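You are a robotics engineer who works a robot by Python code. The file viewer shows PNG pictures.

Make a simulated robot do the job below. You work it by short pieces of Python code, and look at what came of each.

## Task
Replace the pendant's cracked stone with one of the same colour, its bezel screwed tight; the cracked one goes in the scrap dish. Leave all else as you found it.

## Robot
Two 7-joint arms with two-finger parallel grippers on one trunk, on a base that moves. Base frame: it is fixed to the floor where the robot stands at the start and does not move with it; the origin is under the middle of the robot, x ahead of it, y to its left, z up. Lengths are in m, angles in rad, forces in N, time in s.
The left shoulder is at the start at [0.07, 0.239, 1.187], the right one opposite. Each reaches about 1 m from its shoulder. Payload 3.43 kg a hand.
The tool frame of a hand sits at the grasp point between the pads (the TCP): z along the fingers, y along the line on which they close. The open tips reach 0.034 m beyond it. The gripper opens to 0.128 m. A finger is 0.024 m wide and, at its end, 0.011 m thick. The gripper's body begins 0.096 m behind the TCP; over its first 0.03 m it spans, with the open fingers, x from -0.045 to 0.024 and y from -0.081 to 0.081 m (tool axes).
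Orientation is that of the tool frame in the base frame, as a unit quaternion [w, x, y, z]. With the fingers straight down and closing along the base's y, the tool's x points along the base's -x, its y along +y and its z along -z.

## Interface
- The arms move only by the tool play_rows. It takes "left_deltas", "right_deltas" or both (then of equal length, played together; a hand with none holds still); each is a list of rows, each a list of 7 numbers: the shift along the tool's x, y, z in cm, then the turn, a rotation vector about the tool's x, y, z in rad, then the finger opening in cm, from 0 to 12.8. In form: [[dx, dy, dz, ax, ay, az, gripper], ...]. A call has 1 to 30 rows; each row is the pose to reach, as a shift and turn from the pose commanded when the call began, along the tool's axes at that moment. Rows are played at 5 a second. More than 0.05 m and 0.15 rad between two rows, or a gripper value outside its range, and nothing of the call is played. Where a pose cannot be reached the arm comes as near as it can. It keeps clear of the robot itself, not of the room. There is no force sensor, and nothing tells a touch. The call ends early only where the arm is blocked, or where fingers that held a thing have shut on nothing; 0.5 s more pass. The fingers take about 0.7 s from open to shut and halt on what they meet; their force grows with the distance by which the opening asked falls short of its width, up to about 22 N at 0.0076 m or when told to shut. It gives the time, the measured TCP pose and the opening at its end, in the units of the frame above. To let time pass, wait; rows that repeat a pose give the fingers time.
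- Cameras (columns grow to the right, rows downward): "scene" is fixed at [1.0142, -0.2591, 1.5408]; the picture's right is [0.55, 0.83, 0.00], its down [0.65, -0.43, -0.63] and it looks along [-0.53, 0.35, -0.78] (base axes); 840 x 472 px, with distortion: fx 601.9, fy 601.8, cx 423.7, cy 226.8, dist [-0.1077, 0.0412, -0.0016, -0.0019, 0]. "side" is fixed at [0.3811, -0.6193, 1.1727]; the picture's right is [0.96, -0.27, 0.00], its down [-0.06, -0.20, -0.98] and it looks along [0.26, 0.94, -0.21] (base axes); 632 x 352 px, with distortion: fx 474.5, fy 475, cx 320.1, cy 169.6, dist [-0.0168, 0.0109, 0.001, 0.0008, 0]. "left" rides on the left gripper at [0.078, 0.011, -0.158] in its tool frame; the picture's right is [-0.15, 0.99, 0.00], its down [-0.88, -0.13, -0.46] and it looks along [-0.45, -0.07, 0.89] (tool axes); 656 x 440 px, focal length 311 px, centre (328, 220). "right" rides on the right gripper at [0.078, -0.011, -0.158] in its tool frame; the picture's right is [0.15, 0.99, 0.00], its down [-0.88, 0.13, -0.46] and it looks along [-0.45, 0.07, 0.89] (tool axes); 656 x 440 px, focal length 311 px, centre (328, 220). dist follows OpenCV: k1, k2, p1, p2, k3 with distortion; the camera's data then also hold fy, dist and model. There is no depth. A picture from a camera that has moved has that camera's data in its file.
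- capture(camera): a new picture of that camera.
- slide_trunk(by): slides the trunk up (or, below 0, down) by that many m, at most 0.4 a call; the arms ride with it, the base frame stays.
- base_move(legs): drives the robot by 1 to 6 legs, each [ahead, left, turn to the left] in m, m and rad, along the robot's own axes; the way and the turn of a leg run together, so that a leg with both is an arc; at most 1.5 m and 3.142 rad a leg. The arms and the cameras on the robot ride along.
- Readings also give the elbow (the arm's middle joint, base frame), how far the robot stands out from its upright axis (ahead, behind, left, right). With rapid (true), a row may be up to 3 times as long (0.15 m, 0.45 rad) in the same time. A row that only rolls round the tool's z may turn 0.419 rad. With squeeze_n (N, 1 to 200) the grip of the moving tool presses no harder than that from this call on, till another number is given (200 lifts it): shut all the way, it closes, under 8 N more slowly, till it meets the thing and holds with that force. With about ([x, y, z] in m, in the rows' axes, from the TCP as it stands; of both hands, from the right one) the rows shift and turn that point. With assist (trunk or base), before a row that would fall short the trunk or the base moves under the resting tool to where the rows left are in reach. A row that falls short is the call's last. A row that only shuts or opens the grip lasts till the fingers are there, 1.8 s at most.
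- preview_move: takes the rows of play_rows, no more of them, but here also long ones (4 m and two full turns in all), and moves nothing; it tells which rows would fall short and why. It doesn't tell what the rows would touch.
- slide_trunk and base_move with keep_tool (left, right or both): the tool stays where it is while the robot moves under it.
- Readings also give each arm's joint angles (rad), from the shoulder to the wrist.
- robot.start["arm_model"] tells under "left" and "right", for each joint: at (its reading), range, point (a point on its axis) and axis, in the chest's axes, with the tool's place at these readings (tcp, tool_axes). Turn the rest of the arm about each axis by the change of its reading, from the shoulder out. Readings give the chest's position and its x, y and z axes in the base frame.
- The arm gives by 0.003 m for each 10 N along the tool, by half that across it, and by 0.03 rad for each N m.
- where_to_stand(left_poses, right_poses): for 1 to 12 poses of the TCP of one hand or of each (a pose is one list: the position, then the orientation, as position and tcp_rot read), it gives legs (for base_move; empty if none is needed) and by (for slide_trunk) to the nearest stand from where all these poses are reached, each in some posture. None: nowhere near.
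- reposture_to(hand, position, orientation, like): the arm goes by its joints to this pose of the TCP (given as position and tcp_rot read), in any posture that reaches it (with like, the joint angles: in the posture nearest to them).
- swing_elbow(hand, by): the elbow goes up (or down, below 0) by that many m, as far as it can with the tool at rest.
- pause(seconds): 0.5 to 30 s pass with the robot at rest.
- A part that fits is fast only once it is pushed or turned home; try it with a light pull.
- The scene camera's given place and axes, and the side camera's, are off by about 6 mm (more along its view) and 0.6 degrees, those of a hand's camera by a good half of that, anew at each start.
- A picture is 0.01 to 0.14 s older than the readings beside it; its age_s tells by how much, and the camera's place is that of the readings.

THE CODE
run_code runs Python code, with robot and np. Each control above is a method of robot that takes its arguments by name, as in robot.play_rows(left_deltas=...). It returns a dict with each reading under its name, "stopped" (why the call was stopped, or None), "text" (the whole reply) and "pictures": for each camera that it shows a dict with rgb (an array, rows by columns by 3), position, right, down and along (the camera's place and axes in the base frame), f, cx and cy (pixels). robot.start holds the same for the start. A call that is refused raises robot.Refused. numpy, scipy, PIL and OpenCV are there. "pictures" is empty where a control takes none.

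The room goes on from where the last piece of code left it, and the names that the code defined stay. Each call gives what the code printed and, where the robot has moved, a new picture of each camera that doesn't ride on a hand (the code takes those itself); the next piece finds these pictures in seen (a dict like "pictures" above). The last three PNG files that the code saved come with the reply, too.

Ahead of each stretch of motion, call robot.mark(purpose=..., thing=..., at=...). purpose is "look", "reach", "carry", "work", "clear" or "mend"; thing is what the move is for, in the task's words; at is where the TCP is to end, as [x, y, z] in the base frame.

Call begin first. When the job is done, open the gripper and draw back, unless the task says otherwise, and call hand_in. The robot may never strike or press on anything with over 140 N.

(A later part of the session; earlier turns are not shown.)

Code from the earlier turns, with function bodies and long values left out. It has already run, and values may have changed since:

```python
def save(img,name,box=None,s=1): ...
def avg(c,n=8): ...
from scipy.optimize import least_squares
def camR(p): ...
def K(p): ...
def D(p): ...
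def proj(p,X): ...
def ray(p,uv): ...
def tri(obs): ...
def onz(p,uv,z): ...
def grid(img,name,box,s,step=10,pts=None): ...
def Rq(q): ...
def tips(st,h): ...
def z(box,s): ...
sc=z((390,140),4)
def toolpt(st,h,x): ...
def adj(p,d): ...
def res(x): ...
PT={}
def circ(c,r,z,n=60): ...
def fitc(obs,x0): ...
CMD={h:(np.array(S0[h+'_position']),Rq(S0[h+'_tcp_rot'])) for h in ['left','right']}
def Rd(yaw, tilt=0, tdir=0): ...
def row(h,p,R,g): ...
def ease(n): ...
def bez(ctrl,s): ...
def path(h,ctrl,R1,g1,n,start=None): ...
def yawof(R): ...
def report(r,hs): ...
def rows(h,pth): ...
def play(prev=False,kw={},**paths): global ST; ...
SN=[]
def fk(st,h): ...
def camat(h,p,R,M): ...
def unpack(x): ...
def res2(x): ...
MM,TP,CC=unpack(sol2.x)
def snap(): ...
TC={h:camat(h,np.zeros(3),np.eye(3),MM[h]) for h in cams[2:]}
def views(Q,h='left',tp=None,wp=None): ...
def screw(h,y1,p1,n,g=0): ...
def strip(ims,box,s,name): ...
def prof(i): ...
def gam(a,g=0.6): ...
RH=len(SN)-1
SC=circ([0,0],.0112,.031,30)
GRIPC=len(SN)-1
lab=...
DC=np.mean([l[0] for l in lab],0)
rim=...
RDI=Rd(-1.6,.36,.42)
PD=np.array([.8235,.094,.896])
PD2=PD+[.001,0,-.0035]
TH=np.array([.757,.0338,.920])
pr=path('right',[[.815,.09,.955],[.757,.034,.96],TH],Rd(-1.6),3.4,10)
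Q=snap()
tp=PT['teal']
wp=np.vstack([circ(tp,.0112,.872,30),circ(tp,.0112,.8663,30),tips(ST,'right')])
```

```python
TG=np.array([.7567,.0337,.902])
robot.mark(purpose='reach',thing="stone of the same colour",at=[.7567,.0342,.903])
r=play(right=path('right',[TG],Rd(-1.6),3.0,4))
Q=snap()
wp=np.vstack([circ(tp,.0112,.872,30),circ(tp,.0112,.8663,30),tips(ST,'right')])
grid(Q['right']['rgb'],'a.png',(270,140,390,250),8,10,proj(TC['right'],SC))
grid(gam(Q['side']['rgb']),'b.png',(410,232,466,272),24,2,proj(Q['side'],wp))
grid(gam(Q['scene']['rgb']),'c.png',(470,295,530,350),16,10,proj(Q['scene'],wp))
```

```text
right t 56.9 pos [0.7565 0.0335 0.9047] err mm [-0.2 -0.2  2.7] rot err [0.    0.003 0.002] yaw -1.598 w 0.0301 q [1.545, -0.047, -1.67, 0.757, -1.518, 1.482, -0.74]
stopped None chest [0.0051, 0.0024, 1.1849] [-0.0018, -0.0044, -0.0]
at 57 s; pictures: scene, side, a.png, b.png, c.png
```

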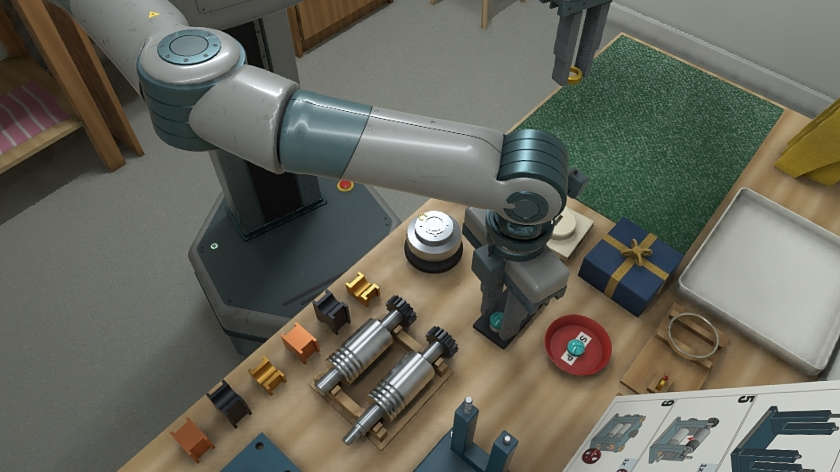

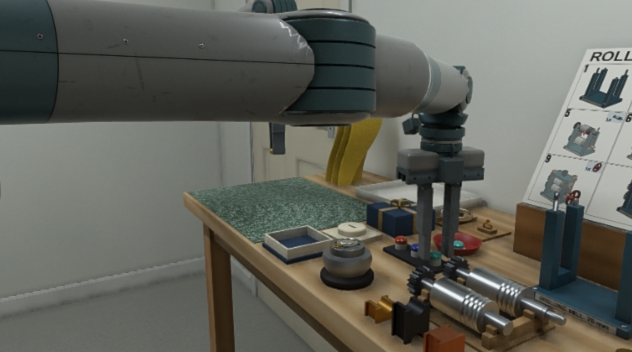

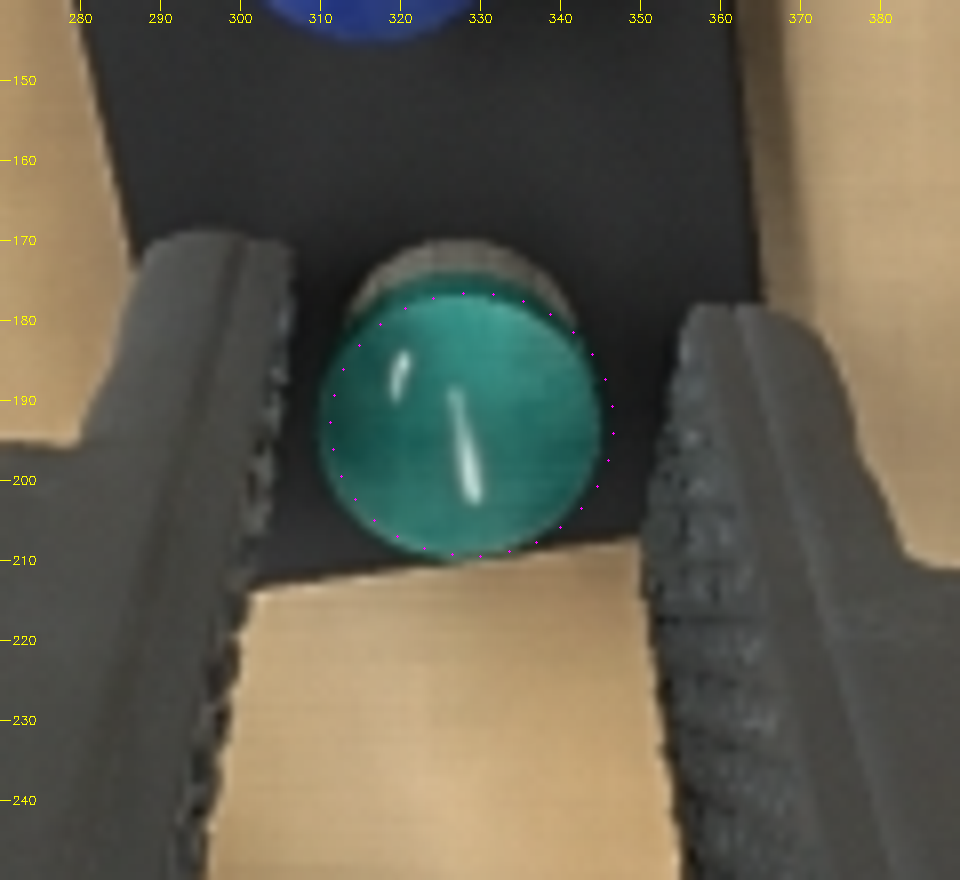

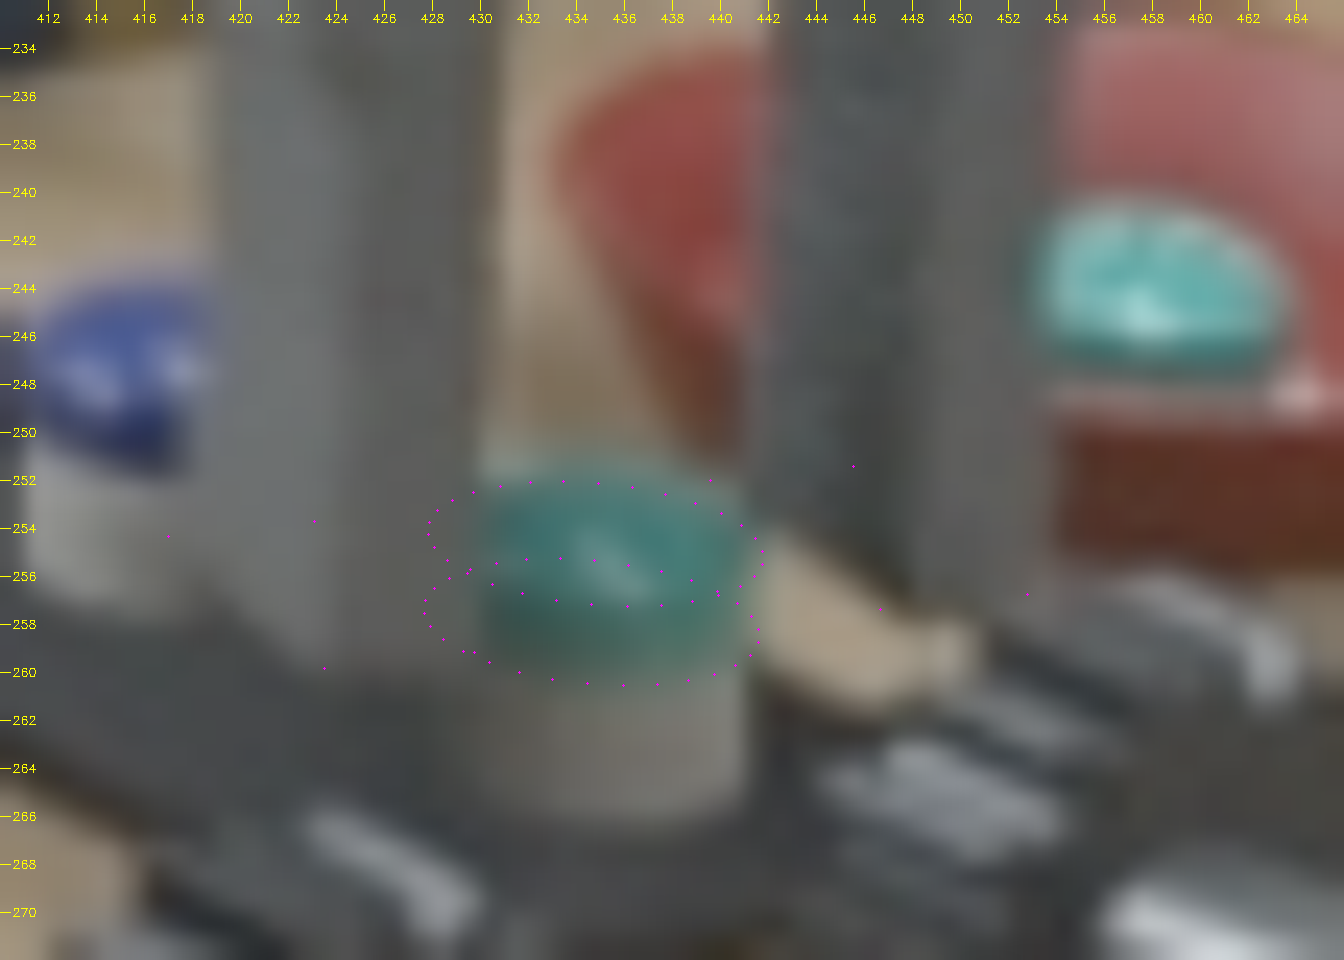

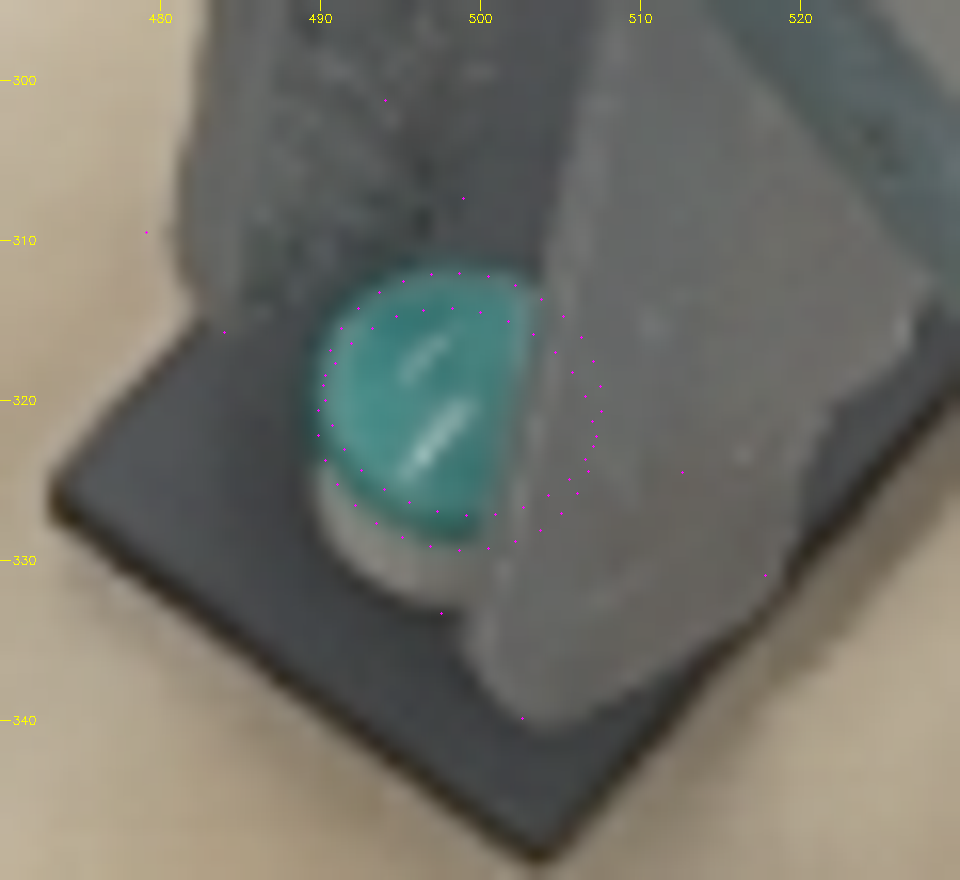

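```python
TG=TG+[-.0009,0,-.0008]
robot.mark(purpose='reach',thing="stone of the same colour",at=[.7567,.0342,.903])
r=play(right=[(TG,Rd(-1.6),2.7),(TG,Rd(-1.6),0)],kw=dict(squeeze_n=9))
Q=snap()
grid(Q['right']['rgb'],'c.png',(270,140,390,250),8,10,proj(TC['right'],SC))
if 0.020<r['right_width']<0.0225:
    robot.mark(purpose='carry',thing="stone of the same colour",at=list(TG+[0,0,.02]))
    r=play(right=[(TG+[0,0,d],Rd(-1.6),0) for d in (.003,.010,.02)])
    Q=snap()
grid(Q['right']['rgb'],'a.png',(270,140,390,250),8,10,proj(TC['right'],SC))
grid(gam(Q['side']['rgb']),'b.png',(410,232,466,272),24,2)
```

```text
right t 57.9 pos [0.7549 0.0338 0.904 ] err mm [-0.9  0.1  2.8] rot err [-0.004  0.004  0.002] yaw -1.598 w 0.021 q [1.545, -0.042, -1.67, 0.775, -1.518, 1.482, -0.73]
stopped None chest [0.0051, 0.0024, 1.1849] [-0.0018, -0.0044, -0.0]
right t 59.0 pos [0.7549 0.0333 0.9223] err mm [-0.9 -0.4  1.1] rot err [-0.004  0.004  0.002] yaw -1.598 w 0.021 q [1.569, -0.04, -1.662, 0.778, -1.508, 1.504, -0.728]
stopped None chest [0.005, 0.0024, 1.1849] [-0.0018, -0.0044, -0.0]
at 59 s; pictures: scene, side, c.png, a.png, b.png
```

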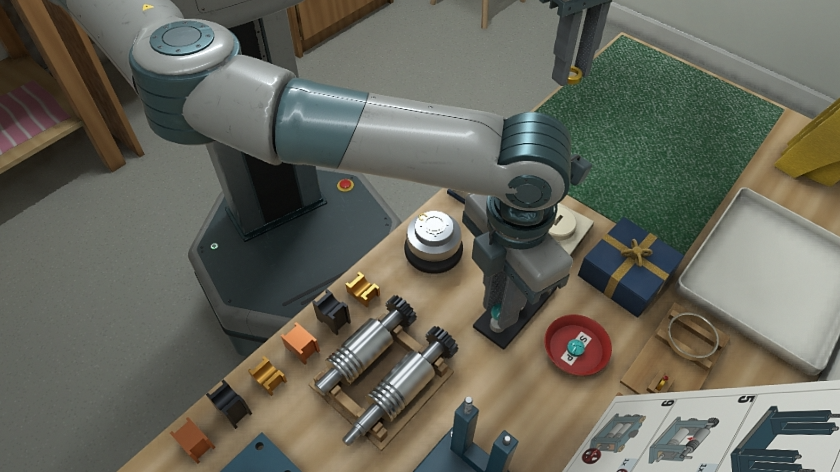

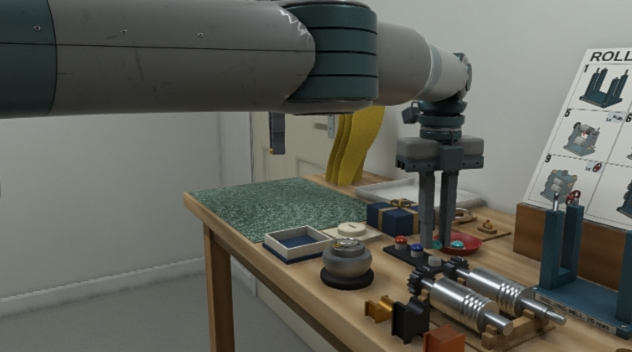

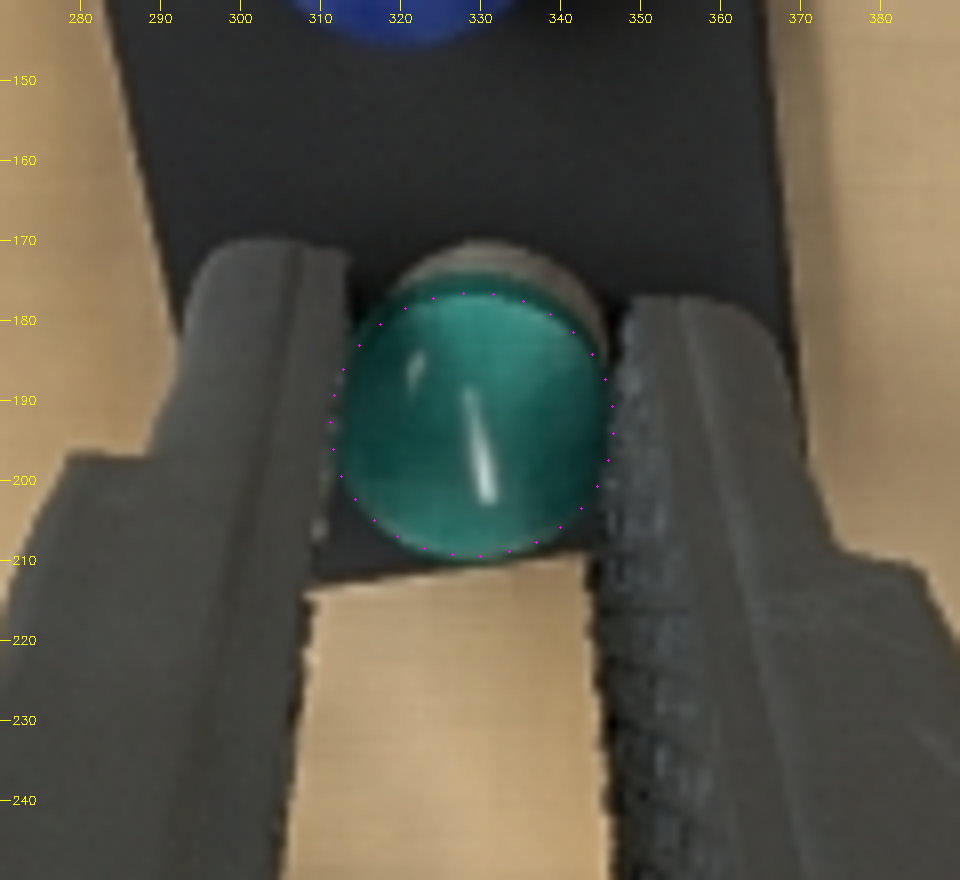

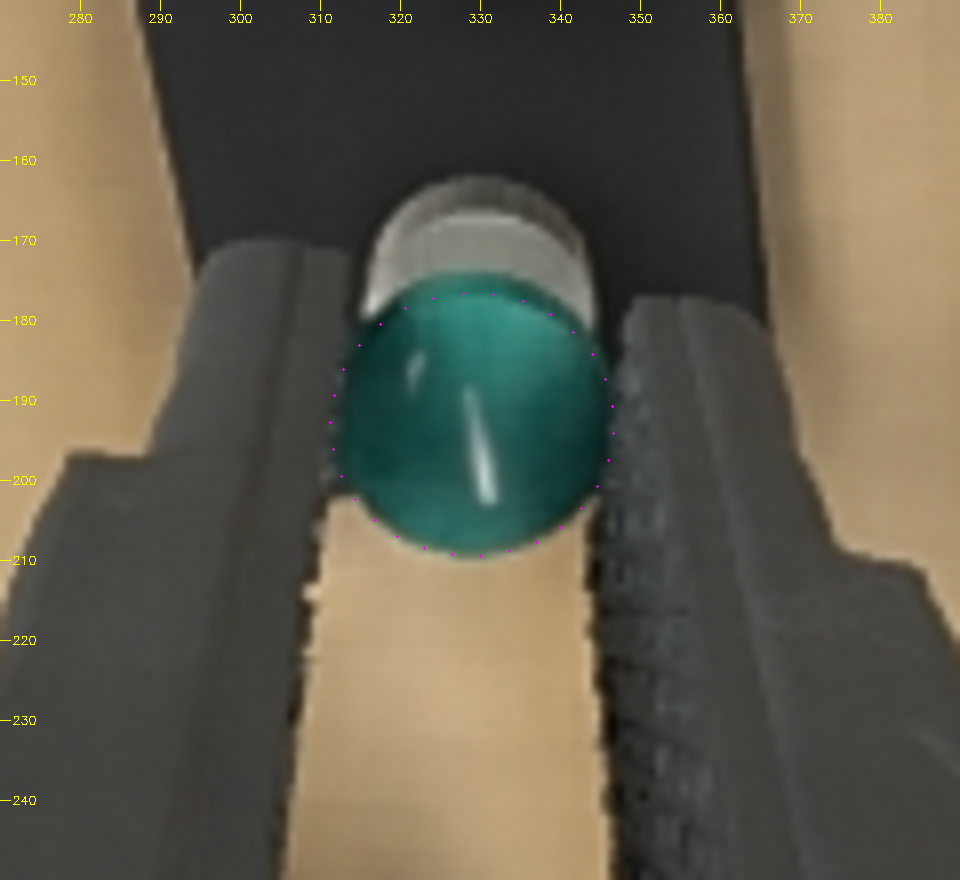

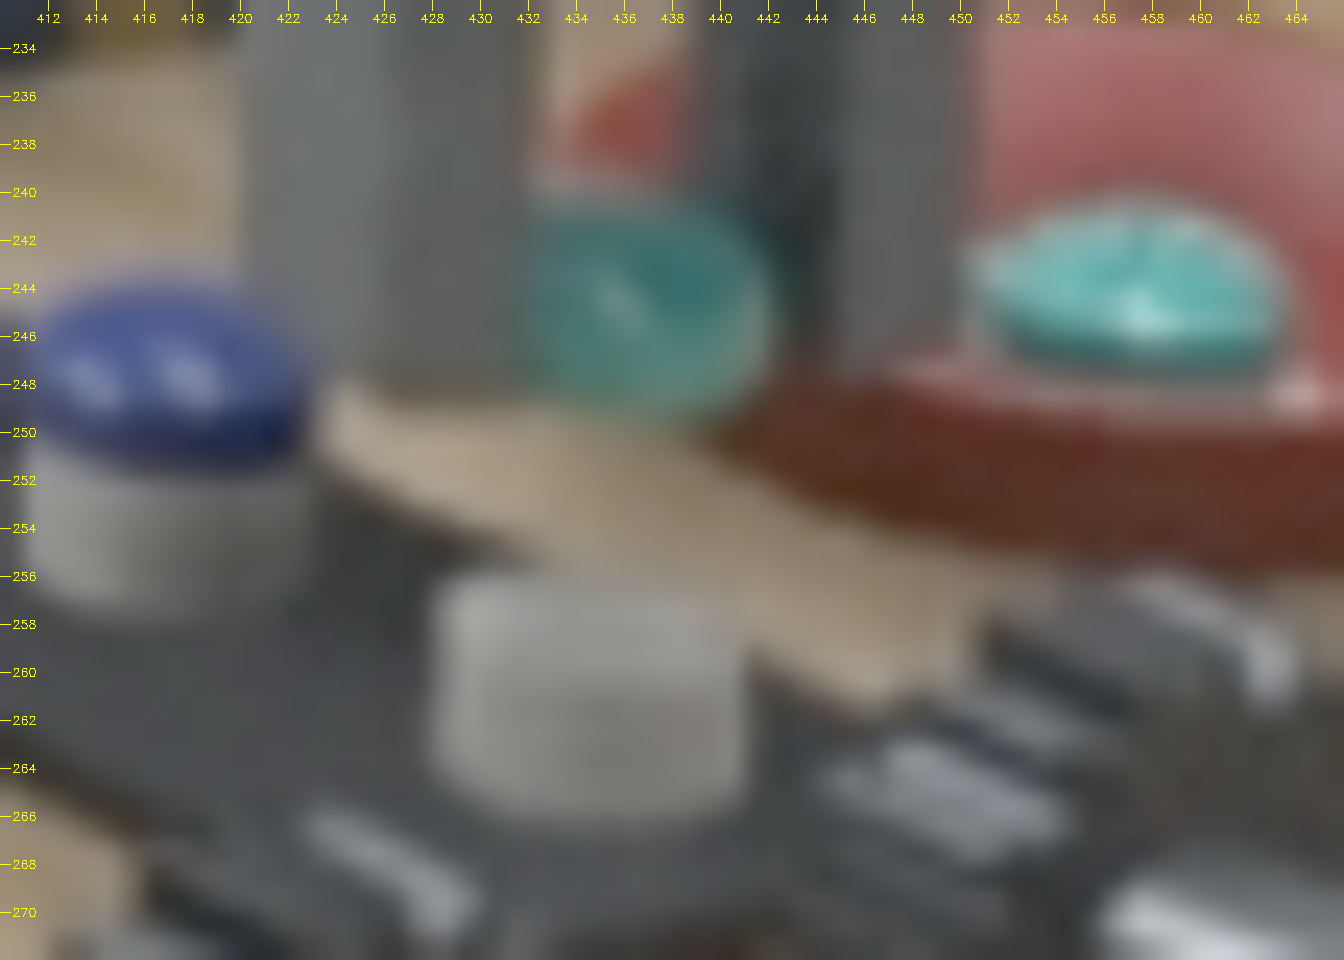

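```python
S5=np.array([.6053,.0346,.9508])
pr=path('right',[[.745,.034,.985],[.6053,.0346,1.005],S5],Rd(-1.6),0,12)
print(np.array([p+R@[0,0,.034] for p,R,g in pr]))
robot.mark(purpose='carry',thing="stone of the same colour",at=[.605,.035,.947])
r=play(right=pr)
Q=snap()
views(Q,'right',SC)
grid(gam(Q['side']['rgb']),'b.png',(330,226,366,252),32,2,proj(Q['side'],tips(ST,'right')))
grid(gam(Q['left']['rgb']),'c.png',(606,0,656,60),16,10)
```

```text
[[0.7541 0.0337 0.8941]
 [0.7493 0.0338 0.9045]
 [0.7394 0.0339 0.9169]
 [0.7232 0.034  0.9293]
 [0.7015 0.0341 0.9396]
 [0.6765 0.0343 0.9462]
 [0.652  0.0344 0.9481]
 [0.6314 0.0345 0.9453]
 [0.617  0.0345 0.9388]
 [0.609  0.0346 0.9305]
 [0.6059 0.0346 0.9225]
 [0.6053 0.0346 0.9168]]
right t 61.8 pos [0.6046 0.0348 0.9512] err mm [-0.7  0.2  0.4] rot err [-0.003  0.006  0.002] yaw -1.598 w 0.021 q [1.651, 0.187, -1.679, 1.548, -1.489, 1.48, -0.19]
stopped None chest [0.006, 0.0016, 1.1887] [-0.0018, -0.0044, -0.0]
at 62 s; pictures: scene, side, a.png, b.png, c.png
```

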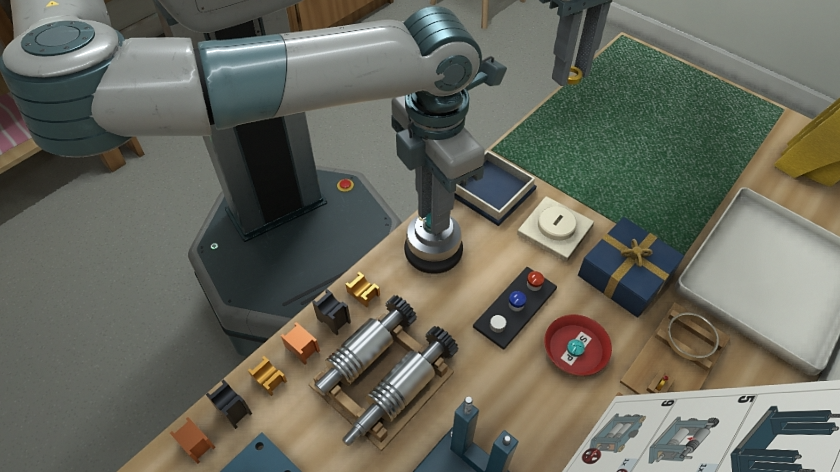

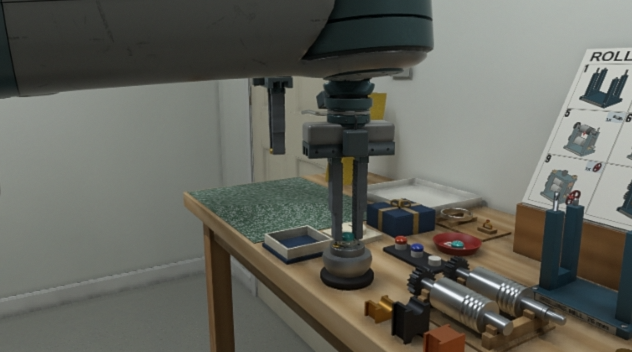

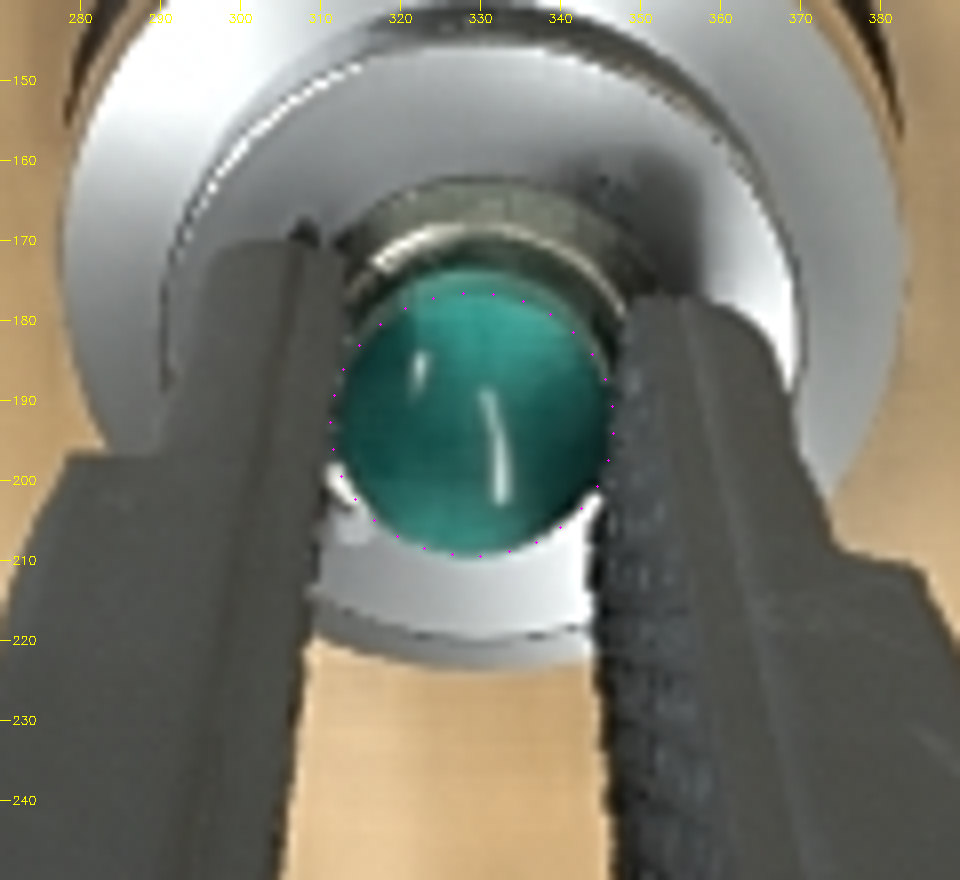

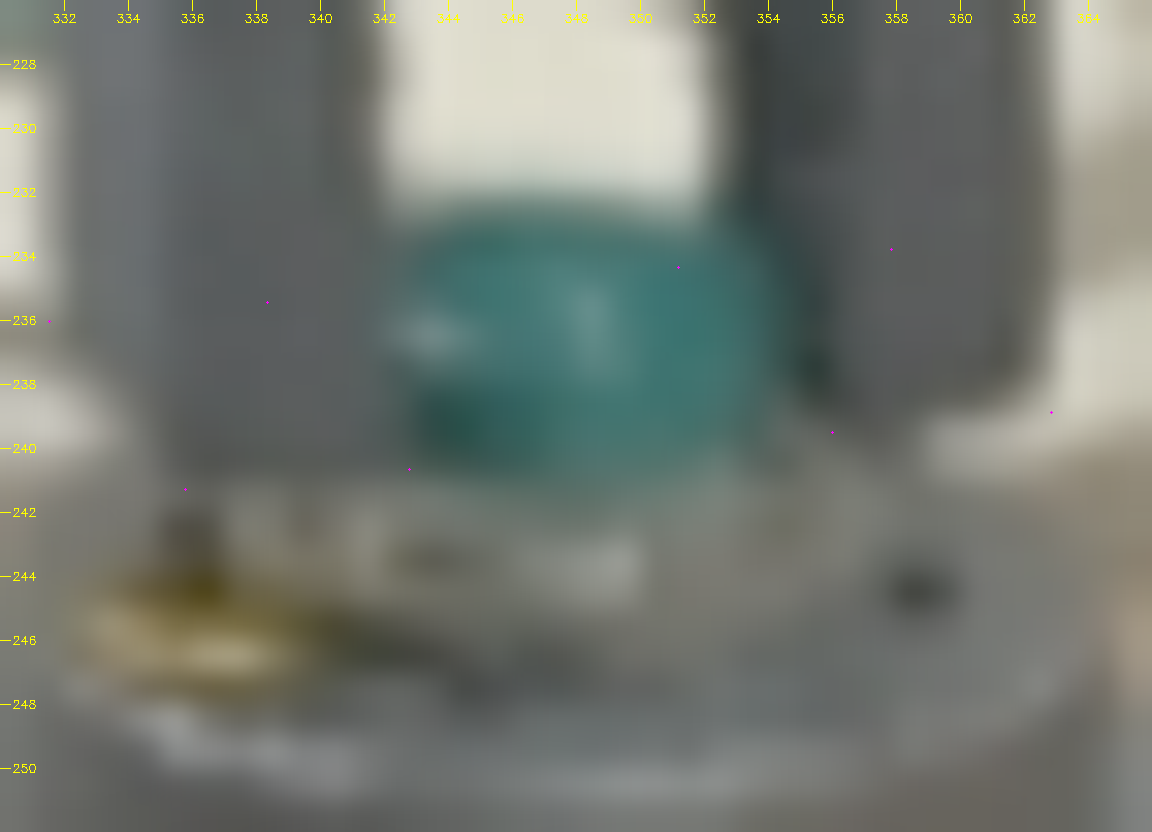

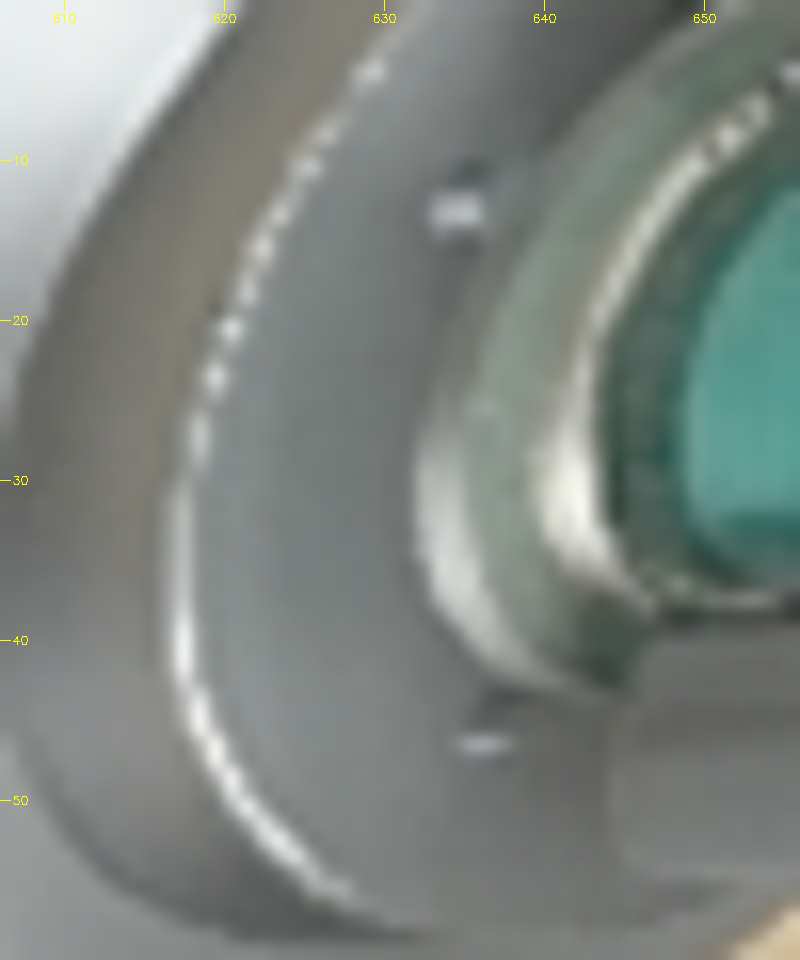

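```python
def extent(h,c,r,zz):
    uv=proj(TC[h],circ(c,r,zz,720));return np.array([uv[:,0].min(),uv[:,0].max(),uv[:,1].min(),uv[:,1].max()])
def fitext(h,ext,zz):
    s=least_squares(lambda x:extent(h,x[:2],x[2],zz)-ext,[0,0,.02],x_scale=.001);return np.round(s.x*1000,2),np.round(s.fun,2)
print('grip',fitext('right',[287.7,368.8,147.5,223.2],.0412))
print('now',fitext('right',[290.2,370.1,145.5,219.9],.0455))
print('stone',fitext('right',[311.3,346.6,177,209.7],.031))
print('pre vise',fitext('right',[286.5,367.6,145.5,221.5],.0418),'pre stone',fitext('right',[309.6,344.8,173.7,206.8],.0316))
strip([SN[GRIPC-1]['right']['rgb'],SN[GRIPC]['right']['rgb'],SN[-1]['right']['rgb']],(280,140,380,230),5,'a.png')
```

```text
grip (array([-0.12, -0.49, 26.71]), array([ 0.09, -0.09, -0.09,  0.1 ]))
now (array([ 0.33,  0.72, 26.7 ]), array([ 0.21, -0.21, -0.21,  0.24]))
stone (array([-0.21,  0.01, 11.15]), array([ 0.01, -0.01, -0.01,  0.01]))
pre vise (array([ 0.82, -1.43, 26.73]), array([ 0.07, -0.07, -0.07,  0.08])) pre stone (array([ 1.46, -1.35, 11.15]), array([-0.07,  0.07,  0.08, -0.08]))
at 62 s; pictures: a.png
```

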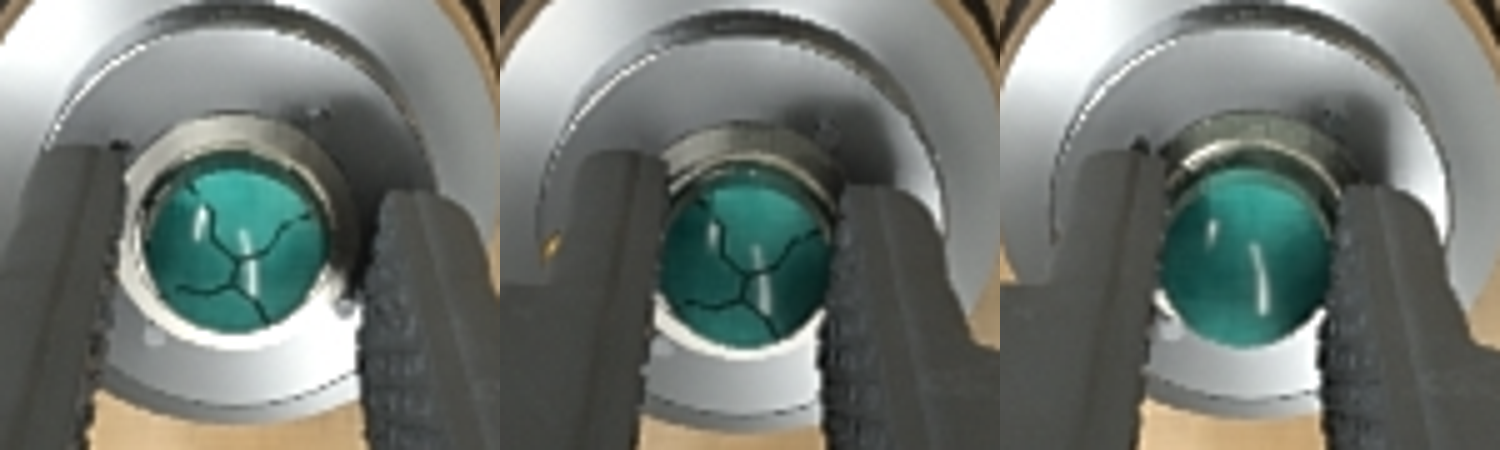

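```python
S1=S5+[.0006,.0007,0]
robot.mark(purpose='carry',thing="stone of the same colour",at=[.605,.035,.947])
r=play(right=[(S1+[0,0,-d],Rd(-1.6),0) for d in (.0005,.0025,.0046)])
Q=snap()
views(Q,'right',SC)
grid(gam(Q['side']['rgb']),'b.png',(330,226,366,252),32,2,proj(Q['side'],tips(ST,'right')))
grid(gam(Q['left']['rgb']),'c.png',(606,0,656,60),16,10)
```

```text
right t 62.8 pos [0.6051 0.035  0.947 ] err mm [-0.8 -0.3  0.8] rot err [-0.004  0.004  0.002] yaw -1.598 w 0.021 q [1.646, 0.185, -1.682, 1.543, -1.496, 1.475, -0.194]
stopped None chest [0.0058, 0.0015, 1.1887] [-0.0018, -0.0044, -0.0]
at 63 s; pictures: scene, side, a.png, b.png, c.png
```

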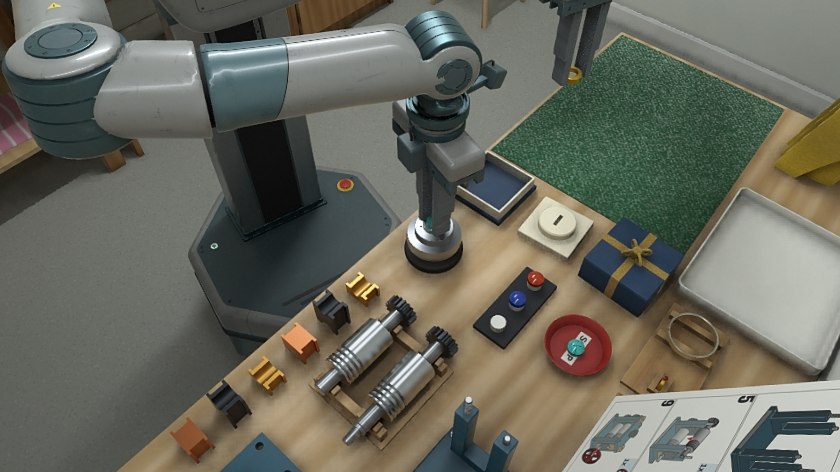

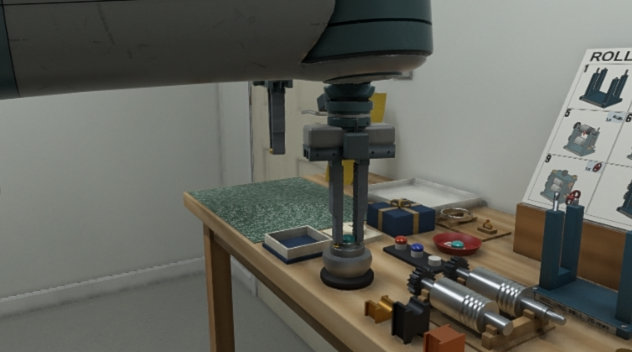

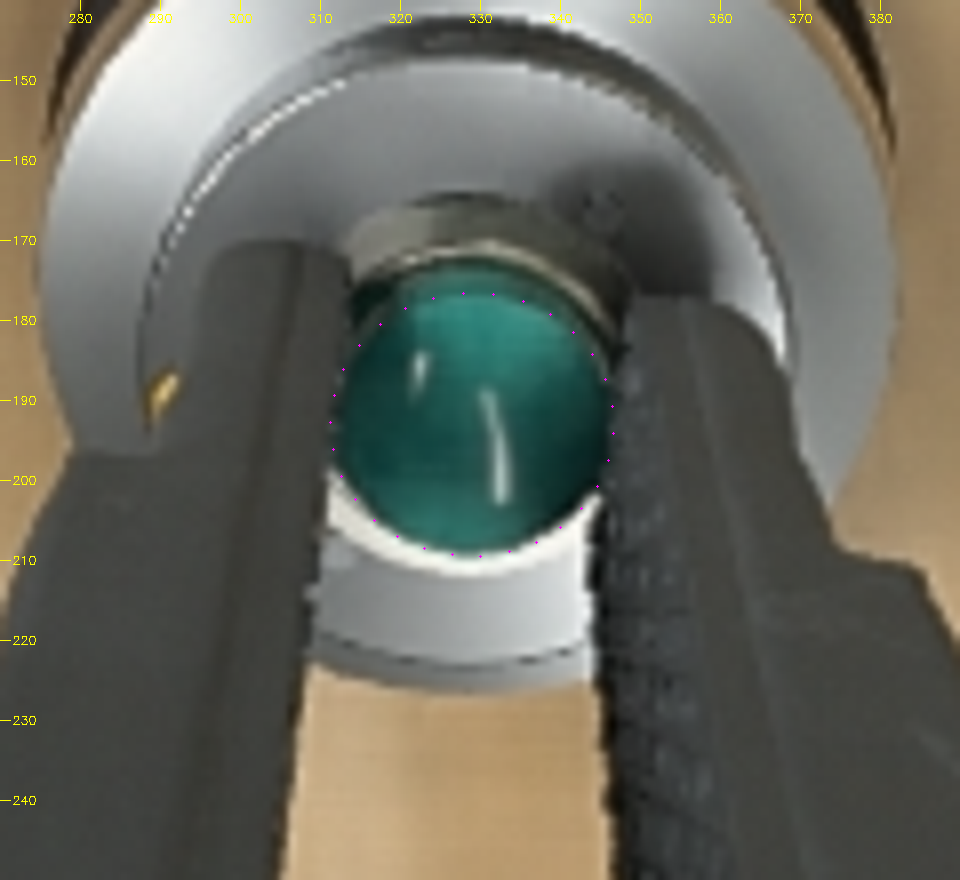

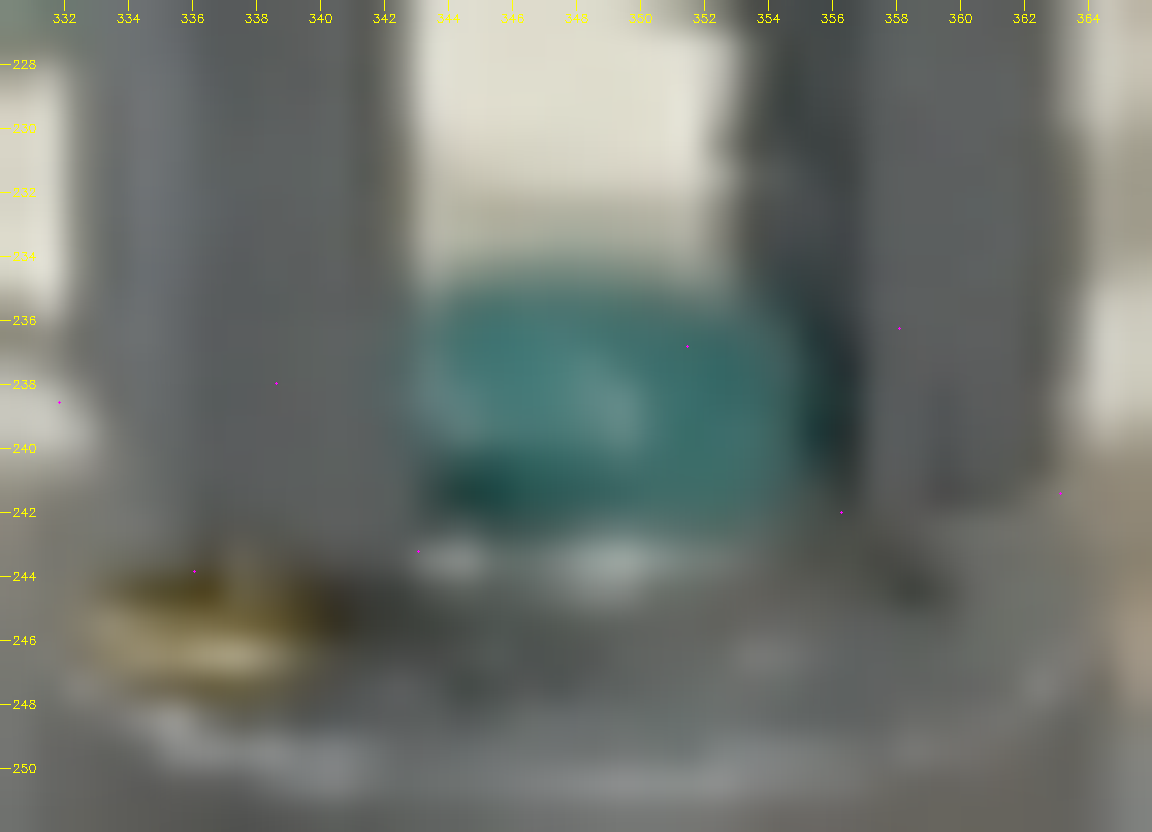

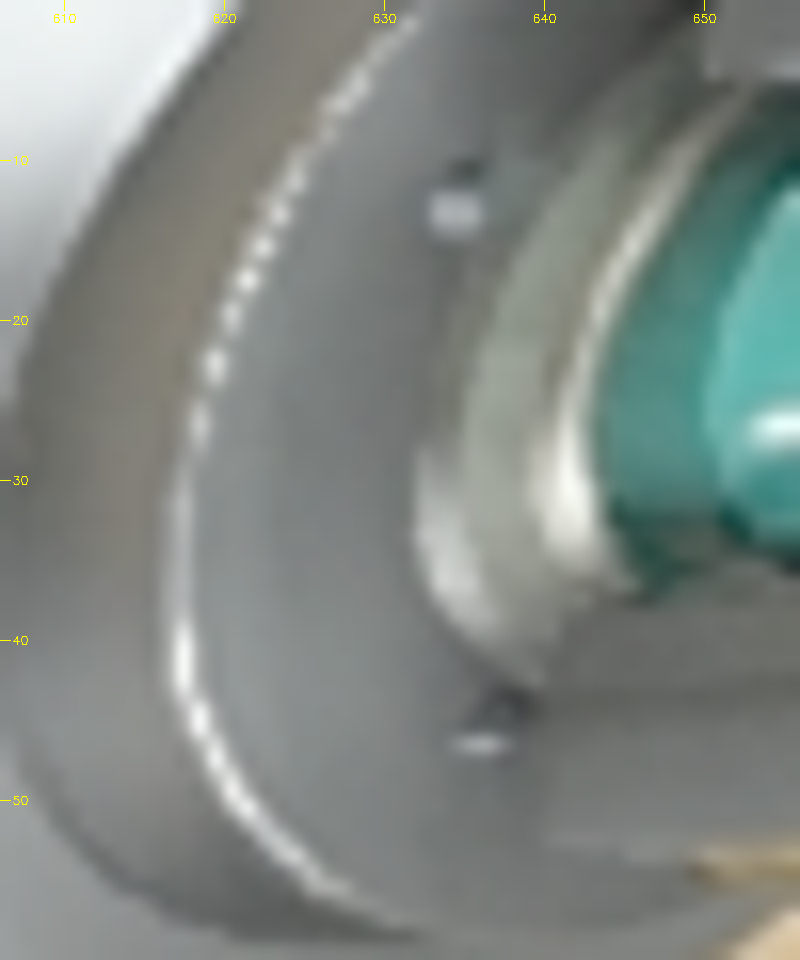

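```python
p=CMD['right'][0].copy()
robot.mark(purpose='clear',thing="stone of the same colour",at=list(p+[0,0,.018]))
r=play(right=[(p,Rd(-1.6),3.2)]+[(p+[0,0,d],Rd(-1.6),3.2) for d in (.003,.01,.018)])
Q=snap()
strip([SN[RH]['right']['rgb'],SN[-1]['right']['rgb']],(290,145,370,225),9,'a.png')
strip([gam(SN[RH]['side']['rgb']),gam(SN[-1]['side']['rgb'])],(332,228,362,252),24,'b.png')
strip([gam(SN[RH]['left']['rgb']),gam(SN[-1]['left']['rgb'])],(616,0,656,50),16,'c.png')
for s in (SN[RH],SN[-1]): prof(s['side']['rgb'])
```

```text
right t 64.3 pos [0.6049 0.0351 0.9645] err mm [-1.  -0.2  0.3] rot err [-0.004  0.004  0.002] yaw -1.598 w 0.032 q [1.669, 0.187, -1.667, 1.543, -1.473, 1.497, -0.195]
stopped None chest [0.0058, 0.0016, 1.1887] [-0.0018, -0.0044, -0.0]
[184 194 194 194 187 169 130 118  98  73  68  71  76  78  60  40  57 101  80  63  52  50  66] 
 [ 24  25  26  25  26  26  25  18   1 -22 -42 -51 -52 -48 -39 -28 -16  -4   2   3   2   0  -2]
[184 194 194 194 187 169 130 119 106  84  77  78  84  84  59  37  53  95  73  52  50  50  66] 
 [ 24  25  26  26  26  26  24  16  -4 -28 -46 -52 -52 -47 -39 -28 -15  -4   2   3   2   0  -1]
at 64 s; pictures: scene, side, a.png, b.png, c.png
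```

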